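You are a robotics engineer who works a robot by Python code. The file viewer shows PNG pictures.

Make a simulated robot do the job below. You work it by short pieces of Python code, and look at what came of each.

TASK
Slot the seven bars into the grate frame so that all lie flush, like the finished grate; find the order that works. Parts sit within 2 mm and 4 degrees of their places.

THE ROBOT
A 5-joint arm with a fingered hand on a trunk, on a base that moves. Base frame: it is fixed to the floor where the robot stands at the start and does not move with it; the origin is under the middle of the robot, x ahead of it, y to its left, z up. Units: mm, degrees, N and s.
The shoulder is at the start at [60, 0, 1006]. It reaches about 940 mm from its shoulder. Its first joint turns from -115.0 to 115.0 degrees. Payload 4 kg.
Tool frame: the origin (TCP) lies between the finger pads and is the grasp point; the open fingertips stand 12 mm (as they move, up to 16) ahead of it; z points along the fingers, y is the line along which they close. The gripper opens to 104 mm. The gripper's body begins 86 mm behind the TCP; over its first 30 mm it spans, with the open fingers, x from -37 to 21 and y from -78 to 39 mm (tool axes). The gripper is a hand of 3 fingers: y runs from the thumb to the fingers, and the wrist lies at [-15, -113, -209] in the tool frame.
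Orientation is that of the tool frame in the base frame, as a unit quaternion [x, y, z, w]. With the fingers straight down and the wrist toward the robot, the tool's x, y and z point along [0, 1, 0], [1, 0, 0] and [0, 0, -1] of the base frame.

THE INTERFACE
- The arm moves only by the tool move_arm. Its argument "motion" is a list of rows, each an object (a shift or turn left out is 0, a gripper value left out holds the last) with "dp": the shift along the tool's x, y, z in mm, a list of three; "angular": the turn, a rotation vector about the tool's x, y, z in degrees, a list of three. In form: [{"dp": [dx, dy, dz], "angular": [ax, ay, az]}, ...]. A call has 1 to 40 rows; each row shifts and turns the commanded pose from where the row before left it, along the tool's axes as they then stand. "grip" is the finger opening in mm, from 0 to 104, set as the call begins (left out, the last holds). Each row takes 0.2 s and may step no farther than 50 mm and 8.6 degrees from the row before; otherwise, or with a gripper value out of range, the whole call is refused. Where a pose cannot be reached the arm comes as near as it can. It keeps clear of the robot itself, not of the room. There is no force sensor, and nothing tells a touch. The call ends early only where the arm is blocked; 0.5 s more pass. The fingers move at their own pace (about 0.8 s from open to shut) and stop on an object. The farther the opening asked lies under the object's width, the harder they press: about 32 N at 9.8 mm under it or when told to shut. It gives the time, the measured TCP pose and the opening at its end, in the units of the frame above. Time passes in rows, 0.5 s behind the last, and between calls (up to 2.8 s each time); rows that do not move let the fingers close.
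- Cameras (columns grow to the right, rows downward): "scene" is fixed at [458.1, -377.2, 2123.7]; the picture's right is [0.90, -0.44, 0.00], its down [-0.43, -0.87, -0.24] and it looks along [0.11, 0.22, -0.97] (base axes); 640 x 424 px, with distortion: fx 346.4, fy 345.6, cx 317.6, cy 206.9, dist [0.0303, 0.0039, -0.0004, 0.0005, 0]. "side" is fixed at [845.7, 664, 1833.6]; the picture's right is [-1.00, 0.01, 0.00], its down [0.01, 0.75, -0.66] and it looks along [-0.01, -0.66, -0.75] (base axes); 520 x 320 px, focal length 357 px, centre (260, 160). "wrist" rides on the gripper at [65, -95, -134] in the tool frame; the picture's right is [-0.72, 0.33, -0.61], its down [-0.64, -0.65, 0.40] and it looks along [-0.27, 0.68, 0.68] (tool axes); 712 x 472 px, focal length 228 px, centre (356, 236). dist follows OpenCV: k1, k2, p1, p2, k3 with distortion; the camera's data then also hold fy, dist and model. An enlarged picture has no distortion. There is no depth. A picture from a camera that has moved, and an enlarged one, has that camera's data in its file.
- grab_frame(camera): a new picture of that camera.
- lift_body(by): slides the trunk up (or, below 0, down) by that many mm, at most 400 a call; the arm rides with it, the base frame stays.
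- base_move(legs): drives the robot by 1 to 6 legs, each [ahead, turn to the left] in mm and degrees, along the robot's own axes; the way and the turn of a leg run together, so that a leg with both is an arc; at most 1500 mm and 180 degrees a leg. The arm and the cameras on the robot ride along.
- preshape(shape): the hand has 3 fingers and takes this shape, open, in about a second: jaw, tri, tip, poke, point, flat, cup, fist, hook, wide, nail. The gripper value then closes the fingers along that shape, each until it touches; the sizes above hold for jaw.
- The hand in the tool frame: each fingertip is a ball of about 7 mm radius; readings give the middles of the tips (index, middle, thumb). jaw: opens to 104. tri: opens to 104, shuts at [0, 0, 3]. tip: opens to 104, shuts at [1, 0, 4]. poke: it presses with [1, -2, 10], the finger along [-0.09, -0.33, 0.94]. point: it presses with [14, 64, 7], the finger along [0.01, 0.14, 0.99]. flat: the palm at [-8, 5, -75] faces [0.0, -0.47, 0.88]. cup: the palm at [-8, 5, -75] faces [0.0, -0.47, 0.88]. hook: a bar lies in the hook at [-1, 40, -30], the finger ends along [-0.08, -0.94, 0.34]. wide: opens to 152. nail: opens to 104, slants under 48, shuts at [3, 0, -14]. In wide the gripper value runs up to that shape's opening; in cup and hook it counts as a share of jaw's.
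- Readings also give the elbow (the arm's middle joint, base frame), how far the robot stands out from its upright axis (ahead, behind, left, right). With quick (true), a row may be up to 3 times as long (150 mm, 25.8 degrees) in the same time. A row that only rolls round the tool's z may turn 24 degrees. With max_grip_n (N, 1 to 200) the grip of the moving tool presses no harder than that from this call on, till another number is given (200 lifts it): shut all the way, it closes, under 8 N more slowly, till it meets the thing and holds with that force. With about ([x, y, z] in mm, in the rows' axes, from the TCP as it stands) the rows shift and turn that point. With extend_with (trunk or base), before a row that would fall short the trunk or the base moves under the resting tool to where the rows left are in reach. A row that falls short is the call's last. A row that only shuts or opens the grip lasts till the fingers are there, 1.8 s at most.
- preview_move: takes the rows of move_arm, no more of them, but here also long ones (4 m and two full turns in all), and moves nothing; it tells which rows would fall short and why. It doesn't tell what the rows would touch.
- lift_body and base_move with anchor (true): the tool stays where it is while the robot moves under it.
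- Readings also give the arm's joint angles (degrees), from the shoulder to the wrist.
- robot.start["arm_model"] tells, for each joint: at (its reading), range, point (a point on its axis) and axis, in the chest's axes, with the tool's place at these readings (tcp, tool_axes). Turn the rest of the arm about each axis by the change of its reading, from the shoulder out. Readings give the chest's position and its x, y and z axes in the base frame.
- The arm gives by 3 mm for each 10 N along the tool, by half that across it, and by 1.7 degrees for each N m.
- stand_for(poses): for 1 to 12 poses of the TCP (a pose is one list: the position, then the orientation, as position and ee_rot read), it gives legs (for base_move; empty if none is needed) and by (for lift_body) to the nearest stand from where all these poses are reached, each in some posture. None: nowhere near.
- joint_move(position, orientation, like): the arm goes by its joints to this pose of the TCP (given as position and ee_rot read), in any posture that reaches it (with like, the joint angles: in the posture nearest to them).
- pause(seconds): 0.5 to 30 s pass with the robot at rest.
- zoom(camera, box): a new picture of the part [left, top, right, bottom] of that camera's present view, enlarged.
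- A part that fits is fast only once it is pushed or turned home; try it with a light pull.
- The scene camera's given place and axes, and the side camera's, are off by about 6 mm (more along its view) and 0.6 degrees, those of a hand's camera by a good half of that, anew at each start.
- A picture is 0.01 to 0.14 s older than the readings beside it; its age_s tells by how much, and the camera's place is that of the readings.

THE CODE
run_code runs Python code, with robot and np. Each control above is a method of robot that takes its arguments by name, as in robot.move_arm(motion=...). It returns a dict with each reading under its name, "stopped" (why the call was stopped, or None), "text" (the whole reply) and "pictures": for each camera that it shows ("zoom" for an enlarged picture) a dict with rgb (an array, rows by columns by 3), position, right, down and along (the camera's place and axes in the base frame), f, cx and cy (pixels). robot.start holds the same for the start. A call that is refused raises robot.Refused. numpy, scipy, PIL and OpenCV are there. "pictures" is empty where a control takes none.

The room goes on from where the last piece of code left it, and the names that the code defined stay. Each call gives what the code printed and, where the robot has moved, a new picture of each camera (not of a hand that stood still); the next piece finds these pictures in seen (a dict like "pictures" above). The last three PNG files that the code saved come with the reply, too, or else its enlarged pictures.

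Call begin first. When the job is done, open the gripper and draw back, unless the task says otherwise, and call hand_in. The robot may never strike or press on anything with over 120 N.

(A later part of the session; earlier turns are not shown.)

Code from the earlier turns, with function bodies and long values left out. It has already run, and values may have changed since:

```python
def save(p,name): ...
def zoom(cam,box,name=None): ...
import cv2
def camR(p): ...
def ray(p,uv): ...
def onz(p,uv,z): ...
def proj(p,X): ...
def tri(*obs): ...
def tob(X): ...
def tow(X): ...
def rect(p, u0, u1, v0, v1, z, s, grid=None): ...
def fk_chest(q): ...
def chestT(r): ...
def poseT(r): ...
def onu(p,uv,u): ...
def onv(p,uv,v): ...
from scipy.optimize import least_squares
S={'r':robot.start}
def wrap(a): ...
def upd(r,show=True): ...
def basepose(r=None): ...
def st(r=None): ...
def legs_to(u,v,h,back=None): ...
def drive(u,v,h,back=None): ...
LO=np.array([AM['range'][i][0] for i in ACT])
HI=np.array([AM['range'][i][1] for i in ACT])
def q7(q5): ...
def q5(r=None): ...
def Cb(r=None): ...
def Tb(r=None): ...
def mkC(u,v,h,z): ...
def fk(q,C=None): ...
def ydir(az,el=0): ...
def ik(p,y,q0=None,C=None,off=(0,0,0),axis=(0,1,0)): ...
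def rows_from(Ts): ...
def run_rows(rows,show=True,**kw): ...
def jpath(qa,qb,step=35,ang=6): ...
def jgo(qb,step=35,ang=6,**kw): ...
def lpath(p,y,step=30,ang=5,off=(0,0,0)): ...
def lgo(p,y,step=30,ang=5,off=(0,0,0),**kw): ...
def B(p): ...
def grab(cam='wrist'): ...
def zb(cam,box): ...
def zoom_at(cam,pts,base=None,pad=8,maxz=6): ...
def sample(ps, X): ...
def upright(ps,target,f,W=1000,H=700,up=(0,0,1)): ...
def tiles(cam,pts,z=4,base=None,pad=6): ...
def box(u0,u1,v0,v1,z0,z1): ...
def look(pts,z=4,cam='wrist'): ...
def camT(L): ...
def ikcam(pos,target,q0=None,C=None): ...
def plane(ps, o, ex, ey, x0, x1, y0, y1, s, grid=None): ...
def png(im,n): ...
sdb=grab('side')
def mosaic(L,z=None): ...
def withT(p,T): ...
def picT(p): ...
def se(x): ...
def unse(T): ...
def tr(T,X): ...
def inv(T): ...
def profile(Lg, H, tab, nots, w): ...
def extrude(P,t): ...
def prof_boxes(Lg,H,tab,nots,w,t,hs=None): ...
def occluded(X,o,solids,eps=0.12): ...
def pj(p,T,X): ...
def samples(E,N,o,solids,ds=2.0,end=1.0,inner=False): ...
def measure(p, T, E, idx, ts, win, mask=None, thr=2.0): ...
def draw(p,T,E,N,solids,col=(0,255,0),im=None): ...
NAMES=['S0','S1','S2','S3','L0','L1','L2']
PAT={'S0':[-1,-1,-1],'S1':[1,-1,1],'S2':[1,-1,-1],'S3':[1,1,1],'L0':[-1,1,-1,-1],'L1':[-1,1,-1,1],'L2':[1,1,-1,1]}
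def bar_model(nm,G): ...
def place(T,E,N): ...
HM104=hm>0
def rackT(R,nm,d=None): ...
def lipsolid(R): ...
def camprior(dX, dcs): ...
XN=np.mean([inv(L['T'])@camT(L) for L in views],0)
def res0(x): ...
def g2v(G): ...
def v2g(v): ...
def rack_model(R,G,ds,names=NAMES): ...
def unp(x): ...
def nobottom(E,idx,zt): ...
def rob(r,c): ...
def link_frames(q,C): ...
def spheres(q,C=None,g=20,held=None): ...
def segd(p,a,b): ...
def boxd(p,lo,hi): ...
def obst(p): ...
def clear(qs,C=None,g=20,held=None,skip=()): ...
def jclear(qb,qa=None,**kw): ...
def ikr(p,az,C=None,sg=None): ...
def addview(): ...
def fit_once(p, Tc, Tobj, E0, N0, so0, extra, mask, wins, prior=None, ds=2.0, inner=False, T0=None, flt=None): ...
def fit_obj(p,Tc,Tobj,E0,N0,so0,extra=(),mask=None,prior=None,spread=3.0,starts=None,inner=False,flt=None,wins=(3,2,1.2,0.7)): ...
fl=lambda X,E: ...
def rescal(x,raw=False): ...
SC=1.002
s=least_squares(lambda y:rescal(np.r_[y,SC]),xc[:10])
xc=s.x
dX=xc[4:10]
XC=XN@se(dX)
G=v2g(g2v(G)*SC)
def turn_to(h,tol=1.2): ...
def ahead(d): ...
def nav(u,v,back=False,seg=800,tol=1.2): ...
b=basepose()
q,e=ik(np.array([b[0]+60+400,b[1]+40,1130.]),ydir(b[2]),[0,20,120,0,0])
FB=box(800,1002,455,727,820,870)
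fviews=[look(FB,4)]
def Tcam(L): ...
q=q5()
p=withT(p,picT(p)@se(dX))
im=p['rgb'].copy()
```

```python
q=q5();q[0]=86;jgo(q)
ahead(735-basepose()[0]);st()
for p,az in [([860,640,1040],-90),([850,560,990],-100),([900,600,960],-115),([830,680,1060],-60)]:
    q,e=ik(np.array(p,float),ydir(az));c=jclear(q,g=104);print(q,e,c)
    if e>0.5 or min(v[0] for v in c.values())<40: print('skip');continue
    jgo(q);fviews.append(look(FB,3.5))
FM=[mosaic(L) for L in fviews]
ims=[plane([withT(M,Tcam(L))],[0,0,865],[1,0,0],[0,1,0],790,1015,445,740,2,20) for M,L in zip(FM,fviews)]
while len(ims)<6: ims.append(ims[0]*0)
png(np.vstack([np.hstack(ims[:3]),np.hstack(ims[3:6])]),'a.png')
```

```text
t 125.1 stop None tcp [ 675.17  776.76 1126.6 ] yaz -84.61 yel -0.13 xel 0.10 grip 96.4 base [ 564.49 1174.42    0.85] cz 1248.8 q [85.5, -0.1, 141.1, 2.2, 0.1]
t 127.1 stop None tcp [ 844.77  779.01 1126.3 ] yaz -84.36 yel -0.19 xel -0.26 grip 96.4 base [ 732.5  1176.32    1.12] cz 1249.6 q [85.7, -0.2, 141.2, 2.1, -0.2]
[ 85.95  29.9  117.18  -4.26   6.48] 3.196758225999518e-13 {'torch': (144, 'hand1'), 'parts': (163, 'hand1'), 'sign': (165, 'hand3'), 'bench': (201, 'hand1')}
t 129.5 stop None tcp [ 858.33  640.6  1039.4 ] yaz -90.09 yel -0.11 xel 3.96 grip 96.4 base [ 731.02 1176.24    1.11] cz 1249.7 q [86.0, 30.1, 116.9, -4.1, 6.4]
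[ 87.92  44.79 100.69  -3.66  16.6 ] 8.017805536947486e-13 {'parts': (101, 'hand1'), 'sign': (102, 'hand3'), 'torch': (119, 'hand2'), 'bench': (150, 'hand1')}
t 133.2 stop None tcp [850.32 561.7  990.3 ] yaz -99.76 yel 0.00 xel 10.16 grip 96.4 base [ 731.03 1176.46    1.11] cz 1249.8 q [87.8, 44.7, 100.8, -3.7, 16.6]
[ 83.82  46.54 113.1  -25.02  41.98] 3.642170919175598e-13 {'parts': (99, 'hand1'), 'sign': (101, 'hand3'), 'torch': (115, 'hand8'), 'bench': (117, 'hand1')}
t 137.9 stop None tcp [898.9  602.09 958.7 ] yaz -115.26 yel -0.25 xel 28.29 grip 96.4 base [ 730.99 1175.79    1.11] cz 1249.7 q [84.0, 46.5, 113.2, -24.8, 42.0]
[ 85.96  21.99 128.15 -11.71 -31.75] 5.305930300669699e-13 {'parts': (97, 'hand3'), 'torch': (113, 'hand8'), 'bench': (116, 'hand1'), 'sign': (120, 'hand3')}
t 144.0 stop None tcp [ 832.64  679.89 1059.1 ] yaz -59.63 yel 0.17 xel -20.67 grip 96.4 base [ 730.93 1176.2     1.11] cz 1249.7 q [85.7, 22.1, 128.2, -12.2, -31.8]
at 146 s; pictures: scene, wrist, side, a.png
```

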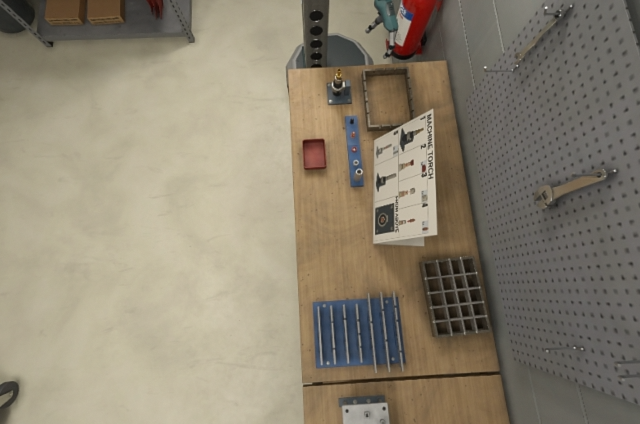

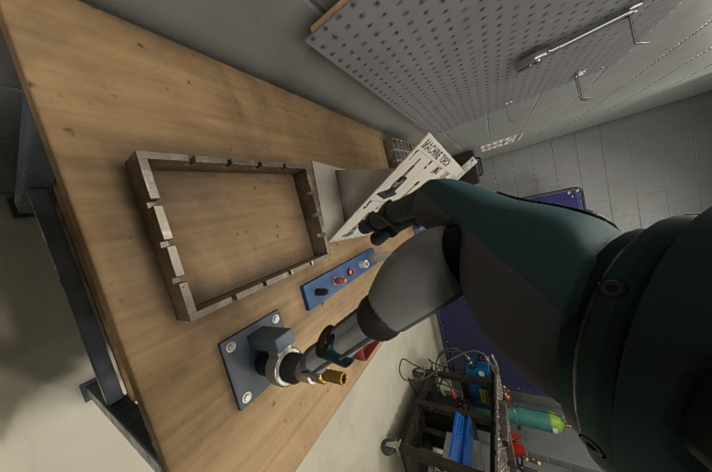

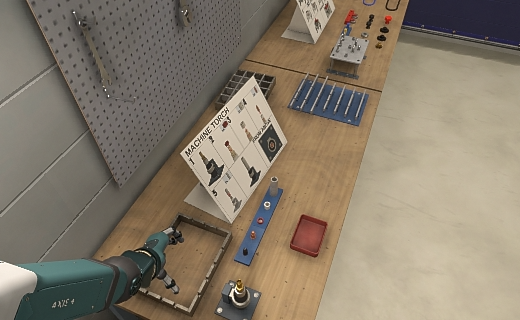

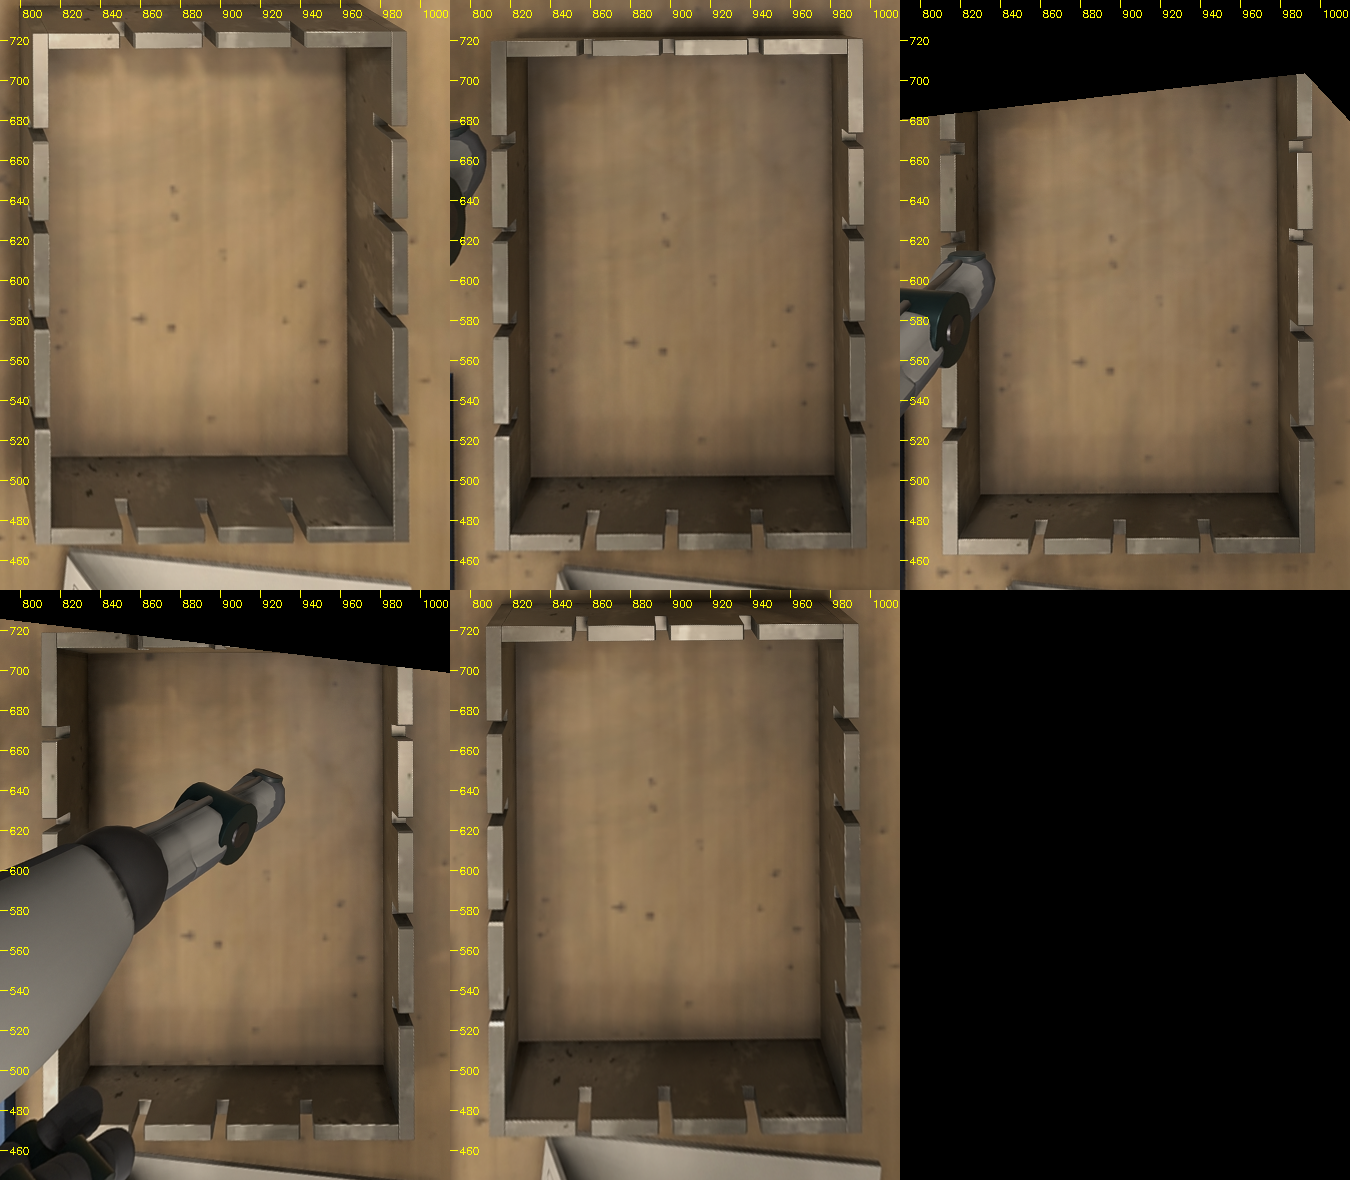

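```python
def frame_model(F):
    LS,LL,tw,HF,hs,w=F['LS'],F['LL'],F['tw'],F['HF'],F['hs'],F['w'];Es=[];Ns=[];so=[]
    def prof(Lg,xs):
        P=[(-Lg/2,0)]
        for x in xs:P+=[(x-w/2,0),(x-w/2,-hs),(x+w/2,-hs),(x+w/2,0)]
        return np.array(P+[(Lg/2,0),(Lg/2,-HF),(-Lg/2,-HF)],float)
    for s in(-1,1):
        xs=[x-LL/2 for x in F['rs']];T=se([s*(LS-tw)/2,0,0,0,0,-90]);E,N=extrude(prof(LL,xs),tw);E,N=place(T,E,N);Es.append(E);Ns.append(N);so.append((T,prof_boxes(LL,HF,0,[(x,1) for x in xs],w,tw,hs)))
        xs=[x-LS/2 for x in F['cs']];T=se([0,s*(LL-tw)/2,0,0,0,0]);Lg=LS-2*tw;E,N=extrude(prof(Lg,xs),tw);m=~(np.abs(np.abs(E[:,:,0])-Lg/2).max(1)<1e-6);E,N=place(T,E[m],N[m]);Es.append(E);Ns.append(N);so.append((T,prof_boxes(LS,HF,0,[(x,1) for x in xs],w,tw,hs)))
    return np.concatenate(Es),np.concatenate(Ns),so
F0=dict(LS=G['LS'],LL=G['LL'],tw=7.9,HF=40.,hs=15.,w=6.8,cs=list(G['cs']),rs=list(G['rs']))
FE,FN,FS=frame_model(F0)
Tfr=se([902.5,590.5,860,0,0,0.3])
flF=lambda X,E:~((E[:,0,2]<-34)&(E[:,1,2]<-34))
fT=[]
for M,L in zip(FM,fviews):
    T,scr,sg,n,med=fit_obj(M,Tcam(L),Tfr,FE,FN,FS,mask=HM104,flt=flF);fT.append(T);print(unse(T),round(scr),n,round(med,3),sg)
ims=[]
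for k in (1,4):
    u=upright([withT(FM[k],Tcam(fviews[k]))],[902,590,850],1050,900,900,up=(0,-1,0.2));E,N=place(fT[k],FE,FN);ims.append(draw(u,picT(u),E,N,[(fT[k]@a,b) for a,b in FS]))
png(np.hstack(ims),'a.png')
```

```text
[903.22 591.37 858.61   0.16  -0.11   0.38] 700 999 0.099 [0.06 0.09 0.15 0.04 0.05 0.02]
[904.11 589.64 858.3   -0.11  -0.13   0.48] 663 864 0.072 [0.04 0.04 0.09 0.04 0.08 0.02]
[903.35 589.26 859.38  -0.03  -0.29   0.42] 499 610 0.059 [0.06 0.06 0.1  0.06 0.09 0.02]
[903.19 589.64 859.17  -0.07  -0.03   0.23] 429 534 0.064 [0.06 0.07 0.09 0.05 0.12 0.03]
[902.57 590.49 859.05  -0.03   0.11   0.41] 703 979 0.084 [0.03 0.05 0.09 0.03 0.06 0.02]
at 146 s; pictures: a.png
```

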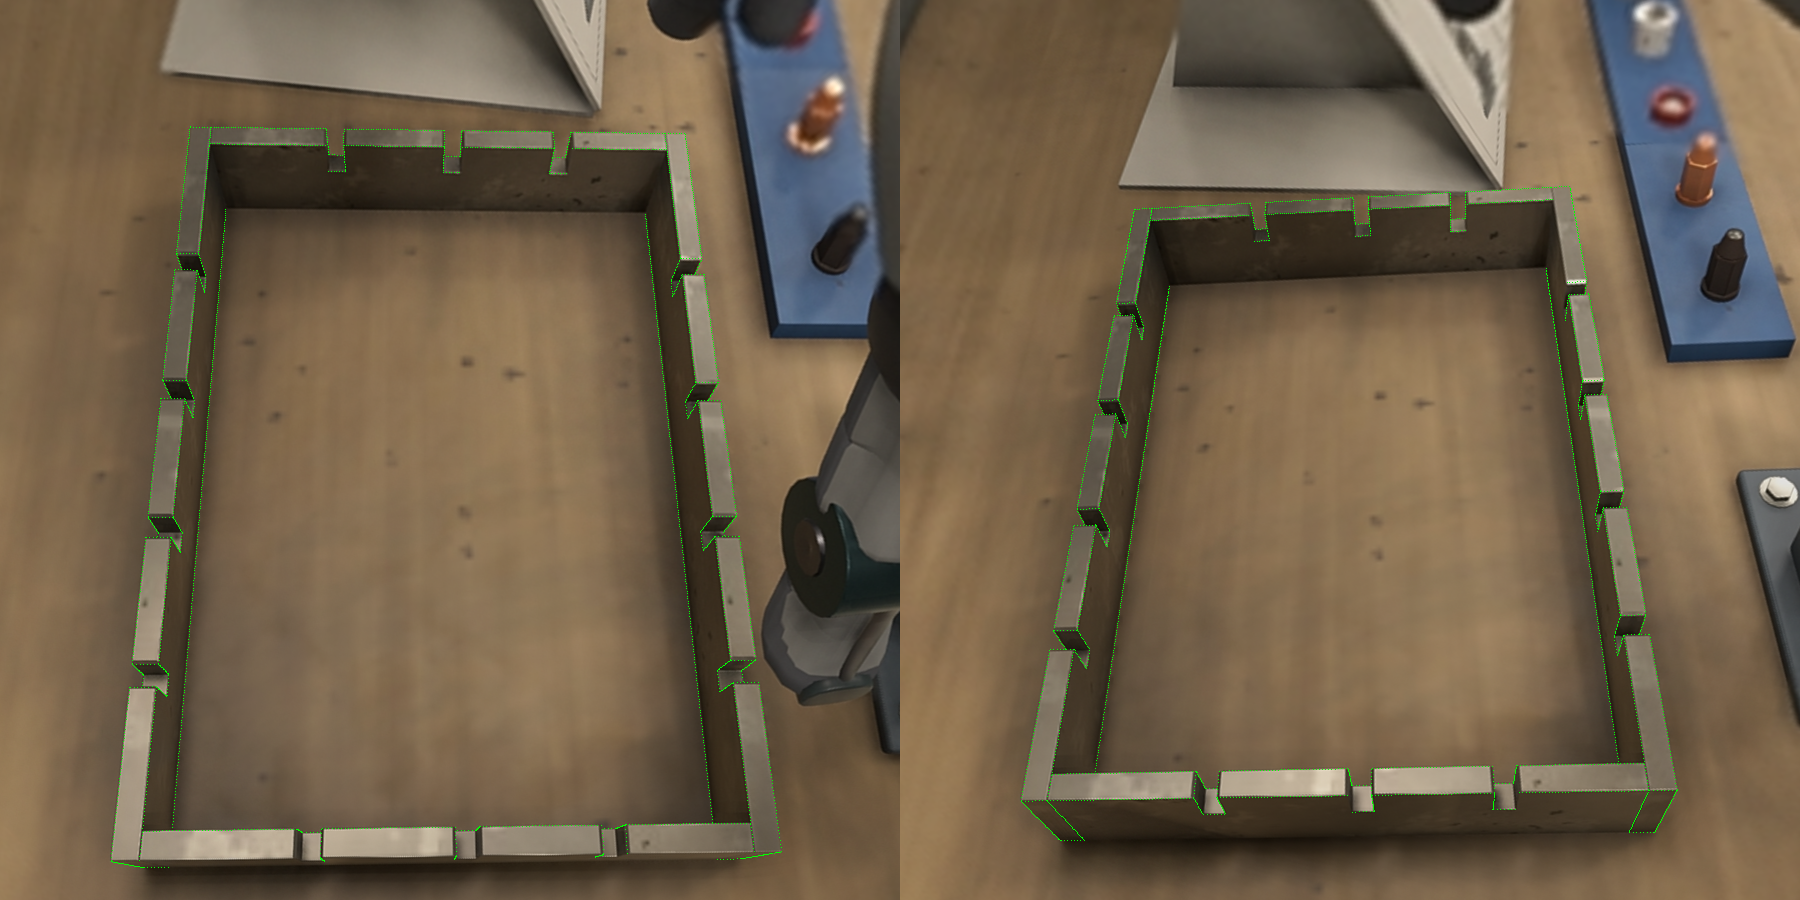

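```python
def f2v(F): return np.r_[F['LS'],F['LL'],F['tw'],F['HF'],F['hs'],F['w'],F['cs'],F['rs']]
def v2f(v): return dict(LS=v[0],LL=v[1],tw=v[2],HF=v[3],hs=v[4],w=v[5],cs=list(v[6:9]),rs=list(v[9:13]))
y=np.r_[f2v(F0),np.zeros(6*len(fT))]
for win in (1.0,0.6,0.45):
    E0,N0,so0=frame_model(v2f(y[:13]));obs=[]
    for k,L in enumerate(fviews):
        T=fT[k]@se(y[13+6*k:19+6*k]);E,N=place(T,E0,N0);Tc=Tcam(L)
        idx,ts,sil=samples(E,N,Tc[:3,3],[(T@a,b) for a,b in so0],ds=1.5,end=1.6)
        kp,q,n,mpp,g=measure(FM[k],Tc,E,idx,ts,win,HM104);obs.append((idx[kp],ts[kp],q,n,mpp))
    def res2(y,raw=False):
        E0,N0,so0=frame_model(v2f(y[:13]));out=[]
        for k,L in enumerate(fviews):
            idx,ts,q,n,mpp=obs[k];X=tr(fT[k]@se(y[13+6*k:19+6*k]),E0[idx,0]+(E0[idx,1]-E0[idx,0])*ts[:,None]);out.append(((pj(FM[k],Tcam(L),X)[0]-q)*n).sum(1)*mpp)
        if raw:return out
        return np.r_[rob(np.concatenate(out),win/3)*0.6,(y[1]-G['LL'])*100]
    y=least_squares(res2,y,max_nfev=10).x;print([round(float(np.median(np.abs(o))),3) for o in res2(y,True)],y[:13])
F=v2f(y[:13]);FE,FN,FS=frame_model(F)
for k in range(len(fT)): print(unse(fT[k]@se(y[13+6*k:19+6*k])))
T=fT[2]@se(y[25:31]);L=fviews[2]
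a=plane([withT(FM[2],Tcam(L))],tr(T,[[0,-F['LL']/2+8,0]])[0],T[:3,0],T[:3,2],-60,10,-22,8,14,5)
T=fT[3]@se(y[31:37]);L=fviews[3]
b_=plane([withT(FM[3],Tcam(L))],tr(T,[[0,0,0]])[0],T[:3,1],T[:3,0],20,90,75,105,14,5)
png(np.vstack([a,b_]),'a.png')
```

```text
[0.058, 0.053, 0.043, 0.05, 0.063] [190.03 260.16   7.79  39.72  15.29   6.95  47.96  90.05 135.14  51.88  98.94 147.96 198.96]
[0.057, 0.047, 0.036, 0.044, 0.059] [190.   260.16   7.75  39.86  15.3    6.88  47.97  90.05 135.14  51.92  98.97 147.99 199.  ]
[0.057, 0.042, 0.037, 0.039, 0.06] [189.98 260.16   7.73  39.92  15.29   6.86  47.96  90.03 135.13  51.94  98.99 148.02 199.03]
[903.3  591.22 858.58   0.18  -0.07   0.37]
[904.12 589.47 858.27  -0.05  -0.05   0.45]
[903.39 589.22 859.41  -0.01  -0.18   0.39]
[903.17 589.59 859.21  -0.03  -0.06   0.2 ]
[902.56 590.37 859.04   0.02   0.06   0.41]
at 146 s; pictures: a.png
```

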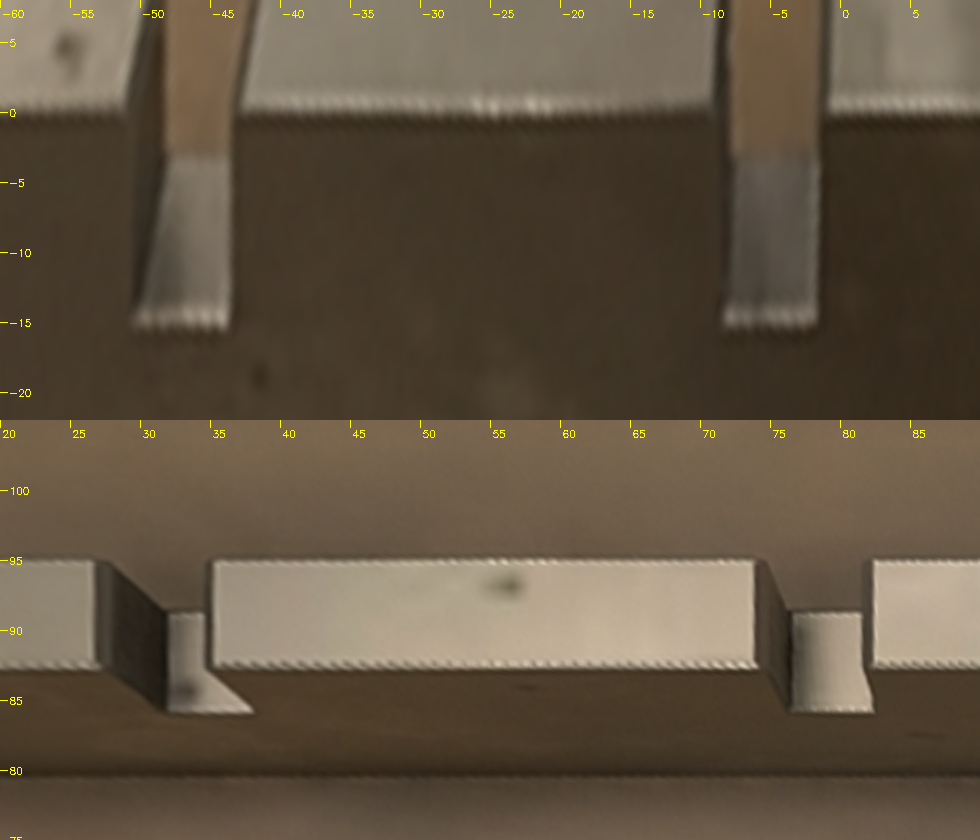

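```python
lib3=r'''
CH=(0.75,1.2)
def notch_pts(x,w,h): return [(x-w/2-CH[0],0),(x-w/2,-CH[1]),(x-w/2,-h),(x+w/2,-h),(x+w/2,-CH[1]),(x+w/2+CH[0],0)]
def bar_model(nm,G):
    Lg=G['LS'] if nm[0]=='S' else G['LL'];xs=G['cs'] if nm[0]=='S' else G['rs'];H,tab,w=G['H'],G['tab'],G['w'];h=H/2
    nots=[(x-Lg/2,s) for x,s in zip(xs,PAT[nm])];a,b=-Lg/2,Lg/2;P=[(a,0)]
    for x,s in nots:
        if s>0:P+=notch_pts(x,w,h)
    P+=[(b,0),(b,-h),(b-tab,-h),(b-tab,-H)]
    for x,s in nots[::-1]:
        if s<0:P+=[(xx,-H-zz) for xx,zz in notch_pts(x,w,h)[::-1]]
    P+=[(a+tab,-H),(a+tab,-h),(a,-h)]
    E,N=extrude(np.array(P,float),G['t']);return E,N,prof_boxes(Lg,H,tab,nots,w,G['t'])
def frame_model(F):
    LS,LL,tw,HF,hs,w=F['LS'],F['LL'],F['tw'],F['HF'],F['hs'],F['w'];Es=[];Ns=[];so=[]
    def prof(Lg,xs):
        P=[(-Lg/2,0)]
        for x in xs:P+=notch_pts(x,w,hs)
        return np.array(P+[(Lg/2,0),(Lg/2,-HF),(-Lg/2,-HF)],float)
    for s in(-1,1):
        xs=[x-LL/2 for x in F['rs']];T=se([s*(LS-tw)/2,0,0,0,0,-90]);E,N=extrude(prof(LL,xs),tw)
        E,N=place(T,E,N);m=~((np.abs(E[:,:,1]).min(1)>LL/2-1e-3)&(np.abs(E[:,:,0]).max(1)<LS/2-1));Es.append(E[m]);Ns.append(N[m]);so.append((T,prof_boxes(LL,HF,0,[(x,1) for x in xs],w,tw,hs)))
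        xs=[x-LS/2 for x in F['cs']];T=se([0,s*(LL-tw)/2,0,0,0,0]);Lg=LS-2*tw;E,N=extrude(prof(Lg,xs),tw);m=~(np.abs(np.abs(E[:,:,0])-Lg/2).max(1)<1e-6);E,N=place(T,E[m],N[m]);Es.append(E);Ns.append(N);so.append((T,prof_boxes(LS,HF,0,[(x,1) for x in xs],w,tw,hs)))
    return np.concatenate(Es),np.concatenate(Ns),so
'''
exec(lib3);open('lib3.py','w').write(lib3)
G=dict(LS=189.9,LL=259.9,H=29.8,tab=8.5,t=5.85,w=6.78,cs=[47.95,89.95,134.95],rs=[51.95,98.95,147.95,198.95])
F=dict(LS=189.9,LL=259.9,tw=7.78,HF=39.9,hs=15.2,w=6.8,cs=G['cs'],rs=G['rs'])
FE,FN,FS=frame_model(F);BM={nm:bar_model(nm,G) for nm in NAMES}
TF=se([903.3,589.9,858.9,0,0,0.36]);RK=np.array([706.7,-309.2,855.6,0.34,45.0])
def tool_by_frame(mask,z=3):
    L=look(FB,z);M=mosaic(L);T,scr,sg,n,med=fit_obj(M,Tcam(L),TF,FE,FN,FS,mask=mask,spread=1.5)
    return TF@inv(T)@Tcam(L)@inv(XC),(round(scr),n,round(med,3))
def angs(T):
    R=T[:3,:3];return np.array([np.degrees(np.arctan2(R[1,1],R[0,1])),np.degrees(np.arcsin(R[2,1])),np.degrees(np.arcsin(R[2,0]))])
q,e=ik(np.array([900,600,950.]),ydir(-90));print(jclear(q,g=104));jgo(q)
Tp,inf=tool_by_frame(HM104);print(Tp[:3,3],angs(Tp),inf)
def rel(d,daz=0,del_=0,n=1,**kw):
    qa=q5();Ta=fk(qa);a=angs(Ta);Ts=[Ta];q=qa
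    for t in np.linspace(0,1,n+1)[1:]:
        q,e=ik(Ta[:3,3]+np.array(d,float)*t,ydir(a[0]+daz*t,a[1]+del_*t),q);assert e<0.3,(e,q);Ts.append(fk(q))
    return run_rows(rows_from(Ts),show=False,**kw)
for d,da in [((0,0,0),0),((1,0,0),0),((1,0,0),0),((-1,0,0),0),((0,1,0),0),((0,1,0),0),((0,-1,0),0),((0,0,-5),0),((0,0,-5),0),((0,0,0),0.5),((0,0,0),-0.5)]:
    rel(d,da);T,inf=tool_by_frame(HM104);print(d,da,'got',T[:3,3]-Tp[:3,3],angs(T)-angs(Tp),'read-true',Tb()[:3,3]-T[:3,3],inf,q5());Tp=T
```

```text
{'sign': (95, 'hand4'), 'bench': (111, 'hand1'), 'parts': (119, 'hand1'), 'torch': (124, 'hand2')}
t 150.3 stop None tcp [898.08 599.68 949.1 ] yaz -90.21 yel -0.26 xel 6.38 grip 96.4 base [ 730.89 1176.29    1.11] cz 1249.8 q [82.7, 47.0, 105.5, -9.7, 10.7]
[898.78 600.91 949.27] [-90.03  -0.3    6.33] (443, 533, 0.053)
(0, 0, 0) 0 got [ 0.04 -0.01 -0.01] [-0.   -0.   -0.01] read-true [-0.71 -1.54 -0.16] (446, 534, 0.051) [ 82.7  47.  105.5  -9.8  10.6]
(1, 0, 0) 0 got [ 0.88 -0.18 -0.1 ] [ 0.03 -0.02  0.1 ] read-true [-1.21 -1.74  1.23] (447, 540, 0.055) [ 82.6  47.  105.4  -9.8  10.7]
(1, 0, 0) 0 got [ 1.28  0.88 -0.37] [-0.28 -0.    0.26] read-true [ 0.82 -1.22  1.51] (454, 542, 0.06) [ 82.5  47.  105.7 -10.   11.3]
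(-1, 0, 0) 0 got [-0.02 -0.    0.01] [-0.  0.  0.] read-true [ 0.89 -1.3   1.3 ] (453, 543, 0.055) [ 82.5  47.  105.6 -10.   11.2]
(0, 1, 0) 0 got [-0.89  1.87 -0.33] [-0.02 -0.02 -0.02] read-true [ 1.18 -0.49  2.23] (442, 538, 0.057) [ 82.5  46.9 106.  -10.2  11.1]
(0, 1, 0) 0 got [ 0.01  0.9  -0.11] [ 0.01 -0.    0.03] read-true [-0.28 -0.81  0.54] (451, 539, 0.052) [ 82.5  46.8 106.2 -10.4  11.1]
(0, -1, 0) 0 got [ 1.   -1.6  -0.16] [0.02 0.01 0.02] read-true [ 0.84 -1.35  1.7 ] (449, 543, 0.053) [ 82.4  47.  105.8 -10.1  11.2]
(0, 0, -5) 0 got [ 0.04 -0.12 -4.1 ] [ 0.   -0.01 -0.01] read-true [-0.11 -1.4   0.71] (440, 531, 0.052) [ 82.4  47.6 105.6 -10.5  11.2]
(0, 0, -5) 0 got [-0.02 -0.08 -5.09] [0.   0.   0.01] read-true [ 0.08 -1.47  1.  ] (432, 520, 0.049) [ 82.4  48.3 105.3 -11.   11.2]
(0, 0, 0) 0.5 got [-0.11  0.92 -0.19] [ 0.56 -0.05 -0.42] read-true [ 0.86 -2.43  0.58] (437, 525, 0.05) [ 82.4  48.3 105.5 -10.9  10.5]
(0, 0, 0) -0.5 got [ 0.18 -0.13 -0.11] [-0.56  0.03  0.41] read-true [ 0.98 -2.5   0.8 ] (431, 523, 0.051) [ 82.4  48.3 105.5 -11.1  11.2]
at 201 s; pictures: scene, wrist, side, 253_zoom.png, 254_zoom.png, 255_zoom.png
```

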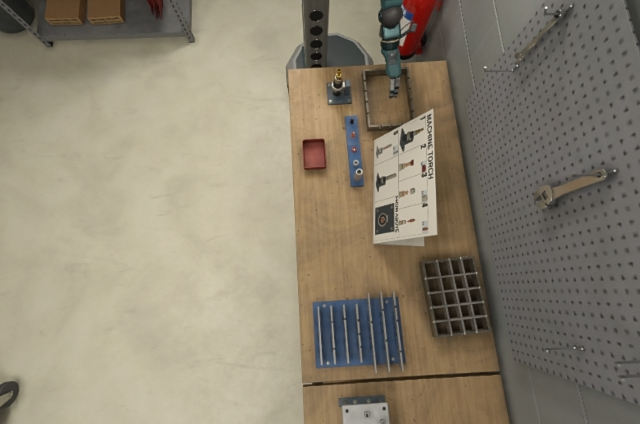

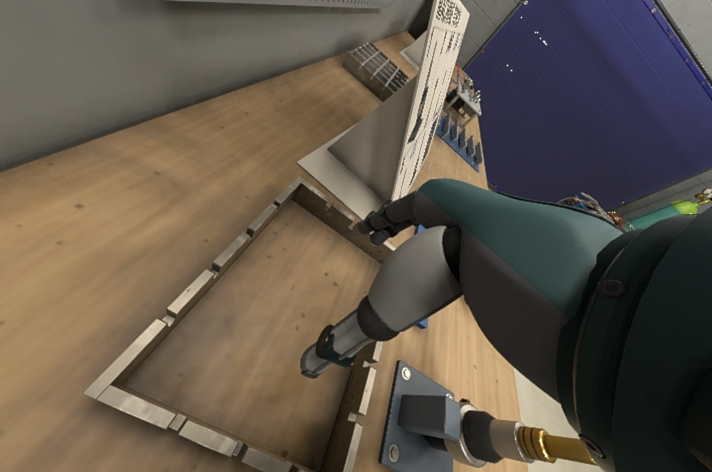

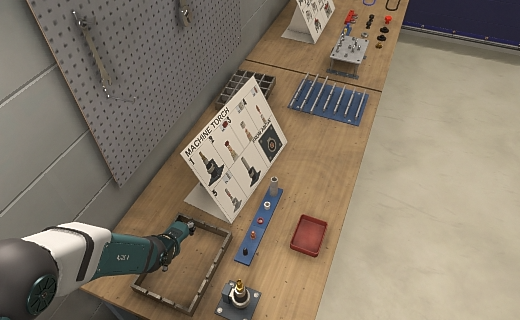

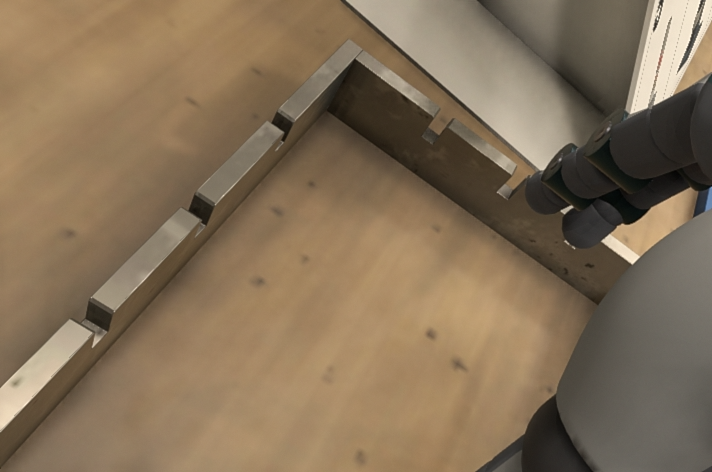

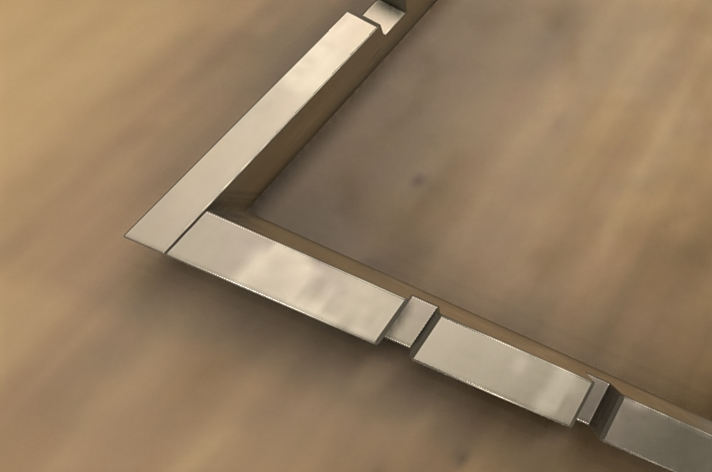

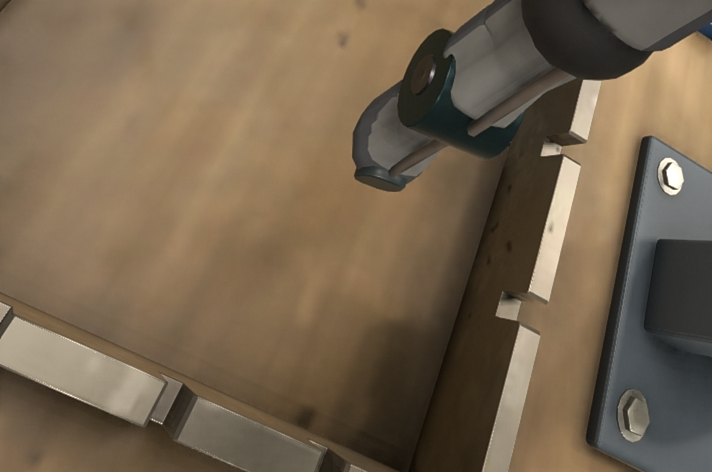

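```python
def carry(q0=None,z=1130,R=410,held=None,step=35):
    # fingers down, at radius R from the shoulder; keeps the roll
    qa=q5();C=Cb();q0=qa[0] if q0 is None else q0
    def f(x):
        T=fk([q0,x[0],x[1],x[2],qa[4]],C);sh=tr(C,[[60,0,0]])[0]
        return [T[2,3]-z,np.linalg.norm(T[:2,3]-sh[:2])-R,300*T[2,1]]
    x=least_squares(f,[5,135,0]).x;qb=np.r_[q0,x,qa[4]]
    assert (qb>LO).all() and (qb<HI).all(),qb
    c=jclear(qb,held=held);print('carry',qb,c);assert min(v[0] for v in c.values())>25
    return jgo(qb,step=step,show=False)
def swing(q0,held=None,step=45):
    q=q5();q[0]=q0;c=jclear(q,held=held);assert min(v[0] for v in c.values())>25,c;return jgo(q,step=step,show=False)
def end_to_lane():
    ahead(70-basepose()[0]);swing(45);turn_to(-90,3);swing(0)
T=fk(q5());lgo(T[:3,3]+[0,40,110],T[:3,1]);carry(86)
end_to_lane();st()
nav(75,-392);turn_to(0,2);st()
```

```text
t 204.6 stop None tcp [ 900.91  642.92 1049.4 ] yaz -90.01 yel 0.18 xel 7.17 grip 96.4 base [ 731.05 1175.92    1.11] cz 1249.7 q [81.8, 29.2, 117.0, -3.9, 11.7]
carry [ 86.     0.36 140.86   1.19  11.7 ] {'torch': (175, 'hand1'), 'sign': (193, 'hand3'), 'wall': (201, 'hand12'), 'parts': (206, 'hand1')}
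t 220.6 stop None tcp [  76.44  697.51 1130.1 ] yaz -101.85 yel -0.34 xel 7.22 grip 96.4 base [  72.64 1170.97  -91.98] cz 1249.1 q [0.3, 0.9, 140.0, 1.9, 12.0]
  at [ 80.61 390.54 -88.82]
  at [  78.15 -382.47  -89.92]
t 236.7 stop None tcp [ 550.66 -358.   1130.8 ] yaz -9.38 yel -0.33 xel 7.25 grip 96.4 base [  78.07 -381.74    0.37] cz 1250.5 q [0.3, 0.9, 140.1, 1.8, 12.0]
at 237 s; pictures: scene, wrist, side
```

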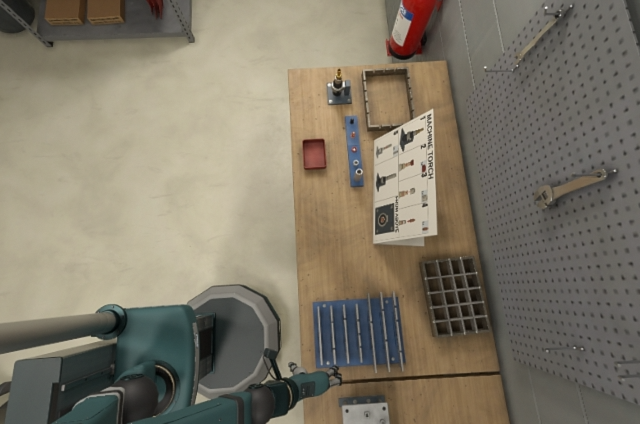

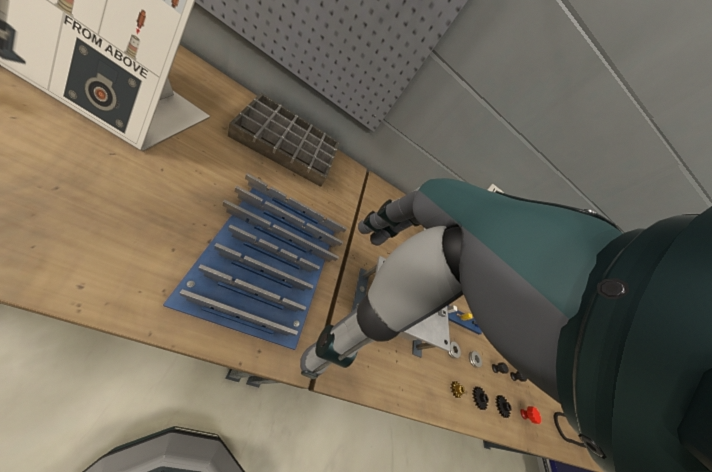

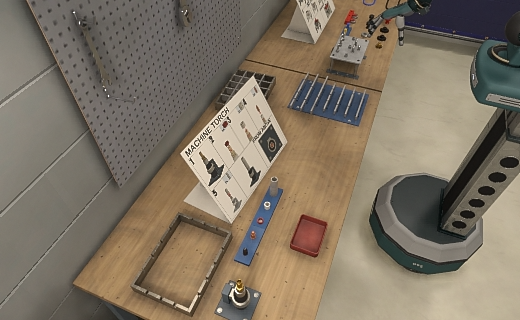

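```python
hm=np.zeros((472,712),np.uint8)
cv2.fillPoly(hm,[np.array([(712,195),(620,225),(575,205),(440,172),(415,182),(400,196),(378,208),(364,218),(358,234),(343,244),(332,262),(332,280),(326,296),(330,314),(356,320),(385,325),(415,321),(463,302),(490,355),(550,405),(575,472),(712,472)])],1)
HM20=hm>0
INRACK=list(NAMES)
def rackmodel(names):
    Es=[];Ns=[];so=[];Rz=np.array([0,0,0,0,45.])
    for nm in names:
        E,N,Bx=BM[nm];T=rackT(Rz,nm);E,N=place(T,E,N);Es.append(E);Ns.append(N);so.append((T,Bx))
    return np.concatenate(Es),np.concatenate(Ns),so+[lipsolid(Rz)]
TR=se([RK[0],RK[1],RK[2],0,0,RK[3]])
def tool_by_rack(mask=None,z=3,names=None):
    names=names or INRACK;mask=HM20 if mask is None else mask
    us=[RK[0]+(NAMES.index(n)-3)*45 for n in names]
    L=look(box(min(us)-5,max(us)+5,-442,-176,825,857),z);M=mosaic(L);E,N,so=rackmodel(names)
    T,scr,sg,n,med=fit_obj(M,Tcam(L),TR,E,N,so,mask=mask,spread=1.5,flt=fl,prior=[2,2,2,.3,.3,.3])
    S['L']=L;S['M']=M
    return TR@inv(T)@Tcam(L)@inv(XC),(round(scr),n,round(med,3))
GX={'S':19.0,'L':-4.0};DEPTH=4.5
def grasp_pt(nm,gx=None,up=0):
    return tr(rackT(RK,nm),[[GX[nm[0]] if gx is None else gx,0,-DEPTH+up]])[0]
p=grasp_pt('S3',up=40);print(p)
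q,e=ik(p+[0,0,60],ydir(0.34));print(q,e,angs(fk(q)),jclear(q))
jgo(q,grip=22);lgo(p,ydir(0.34),step=20)
T,inf=tool_by_rack();print(T[:3,3],angs(T),inf,S['r']['fingertips'])
png(np.where(HM20[...,None],S['L']['ps'][0]['rgb']//2,S['L']['ps'][0]['rgb']),'a.png')
```

```text
[ 706.59 -290.2   891.1 ]
[ -6.74  45.82 108.11 -11.24   8.49] 4.0919826981931726e-13 [0.34 0.   5.14] {'bench': (112, 'hand1'), 'next': (181, 'hand1'), 'grate': (205, 'hand3'), 'sign': (289, 'hand3')}
t 241.0 stop None tcp [ 708.79 -288.81  950.1 ] yaz 0.40 yel -0.35 xel 5.06 grip 22.8 base [  78.12 -381.61    0.3 ] cz 1250.6 q [-6.8, 46.2, 107.3, -10.5, 8.4]
t 242.7 stop None tcp [ 705.36 -290.7   890.9 ] yaz 0.37 yel 0.29 xel 5.18 grip 21.1 base [  78.12 -381.61    0.3 ] cz 1250.5 q [-6.8, 54.4, 105.1, -17.1, 8.4]
[ 706.93 -289.6   891.22] [0.39 0.26 5.06] (821, 963, 0.044) [[5.7, 18.8, 3.9], [-10.7, 17.8, 4.2], [-0.6, -19.2, 2.7]]
at 243 s; pictures: scene, wrist, side, a.png
```

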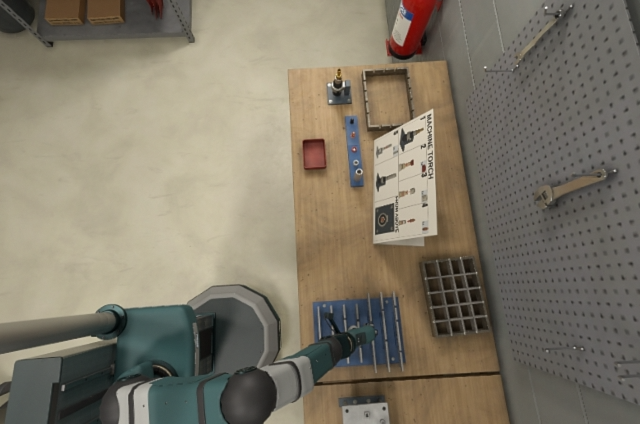

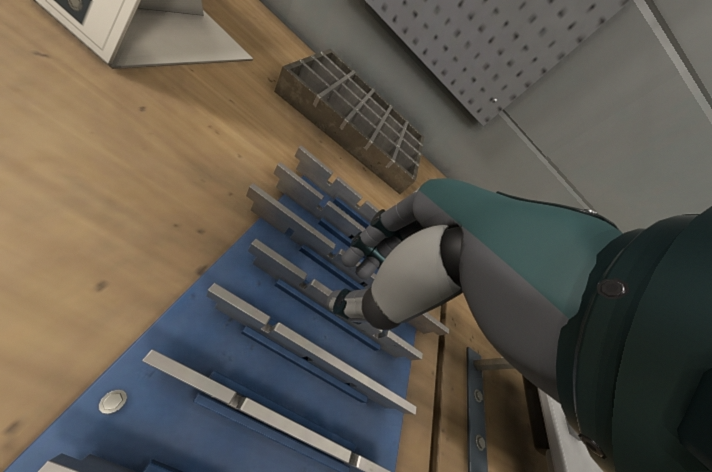

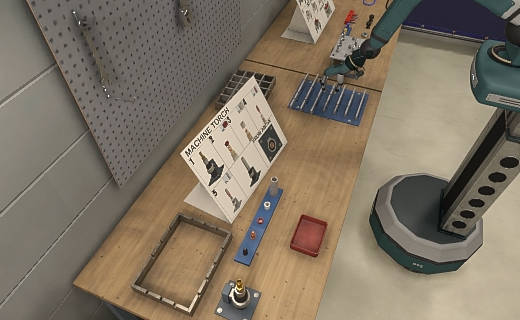

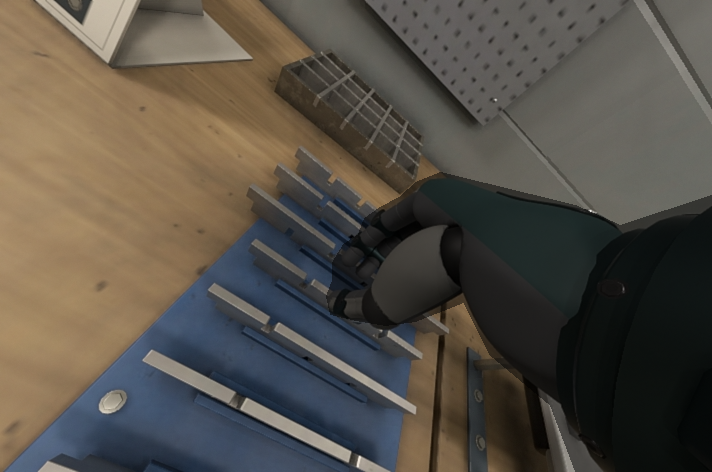

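```python
hm=np.zeros((472,712),np.uint8)
cv2.fillPoly(hm,[np.array([(712,195),(620,225),(575,205),(440,172),(415,182),(400,196),(378,206),(362,216),(356,232),(343,242),(333,258),(332,280),(324,296),(327,316),(356,326),(385,336),(418,324),(463,302),(490,355),(550,405),(575,472),(712,472)])],1)
HM20=hm>0
def correct(T,p,az,el=0,n=1,**kw):
    a=angs(T);return rel(np.array(p)-T[:3,3],wrap(az-a[0]),el-a[1],n=n,**kw)
p=grasp_pt('S3')+[0.4,0,0]
correct(T,p,0.34,n=4)
T,inf=tool_by_rack();print(T[:3,3]-p,angs(T),inf,S['r']['fingertips'])
u=upright([withT(S['M'],Tcam(S['L']))],T[:3,3],900,900,600);png(u['rgb'],'a.png')
pz=zoom_at('side',box(p[0]-60,p[0]+60,p[1],p[1],830,930),sdb,pad=2);png(pz['rgb'],'b.png')
```

```text
[-0.45  0.38  0.19] [0.39 0.23 5.05] (778, 902, 0.044) [[5.7, 18.8, 3.9], [-10.7, 17.8, 4.2], [-0.6, -19.2, 2.7]]
at 244 s; pictures: scene, wrist, side, a.png, b.png
```

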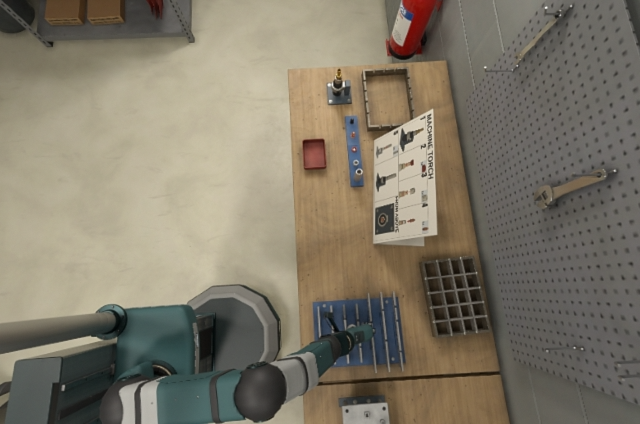

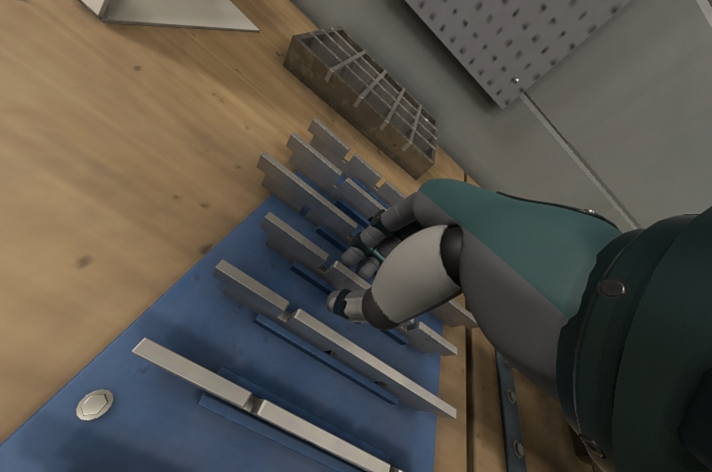

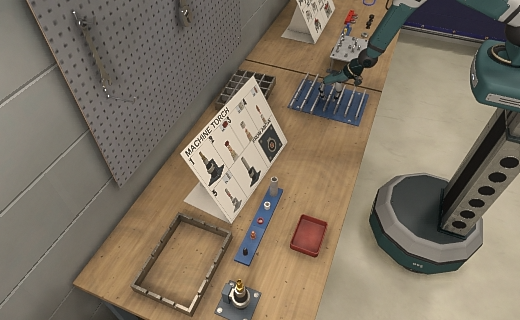

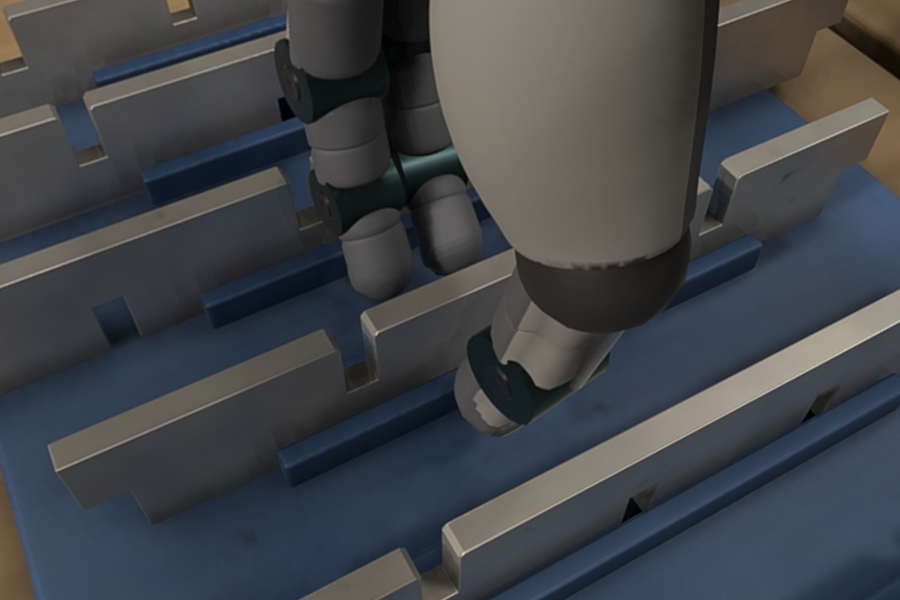

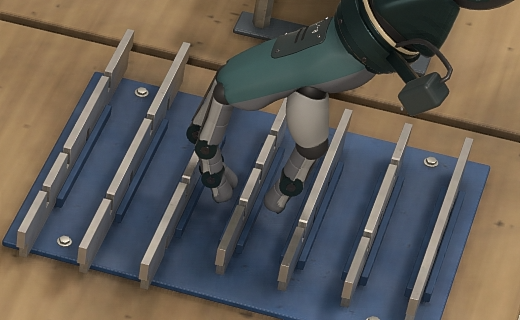

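```python
def bar_in_hand(nm,Tg,M=None,L=None,extra=(),z=4,spread=1.0,prior=(2,1.5,2,4,2,2),mask=None):
    # Tg: guess of the bar in tool axes; returns the bar in tool axes
    E,N,Bx=BM[nm]
    if L is None:
        Lg=G['LS'] if nm[0]=='S' else G['LL']
        L=look(tr(Tb()@Tg,box(-Lg/2,Lg/2,-3,3,-30,0)),z);M=mosaic(L);S['L']=L;S['M']=M
    T,scr,sg,n,med=fit_obj(M,XC,Tg,E,N,[(np.eye(4),Bx)],extra=extra,mask=HM20 if mask is None else mask,spread=spread,prior=prior,inner=True,wins=(2,1.2,0.7))
    return T,(round(scr),n,round(med,3),np.round(sg,2).tolist())
def show_hand(nm,Tg,name='a.png',f=800):
    E,N,Bx=BM[nm];u=upright([withT(S['M'],XC)],Tg[:3,3]+[12,0,10],f,1200,700,up=(0,0,-1));E,N=place(Tg,E,N)
    png(draw(u,picT(u),E,N,[(Tg,Bx)]),name)
Tg0=inv(T)@rackT(RK,'S3')
r=upd(robot.move_arm(motion=[{}],grip=0));print(r['fingertips'])
Tg,inf=bar_in_hand('S3',Tg0);print(unse(inv(Tg0)@Tg),inf)
rel([0,0,6],n=2);st()
Tg,inf=bar_in_hand('S3',Tg);print(unse(inv(Tg0)@Tg),inf,S['r']['fingertips']);show_hand('S3',Tg)
```

```text
t 245.4 stop None tcp [ 706.36 -291.26  851.1 ] yaz 0.37 yel 0.29 xel 5.18 grip 0.2 base [  78.25 -381.67    0.3 ] cz 1250.5 q [-6.7, 60.5, 101.8, -20.0, 8.3]
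[[6.4, 6.5, 3.8], [-9.2, 7.8, 4.4], [0.8, -8.8, 1.7]]
[ 0.3   0.5   0.87  1.43 -0.11  0.19] (205, 320, 0.041, [0.1, 0.21, 0.27, 0.25, 0.17, 0.12])
t 246.1 stop None tcp [ 705.9  -290.69  857.4 ] yaz 0.36 yel 0.44 xel 5.22 grip 0.2 base [  78.3  -381.54    0.3 ] cz 1250.5 q [-6.8, 59.6, 102.4, -19.7, 8.4]
[0.58 0.42 1.94 1.39 0.33 0.14] (77, 124, 0.063, [0.14, 0.3, 0.42, 0.62, 0.31, 0.15]) [[5.2, 6.5, 3.9], [-9.2, 7.8, 4.4], [0.8, -8.8, 1.7]]
at 246 s; pictures: scene, wrist, side, a.png
```

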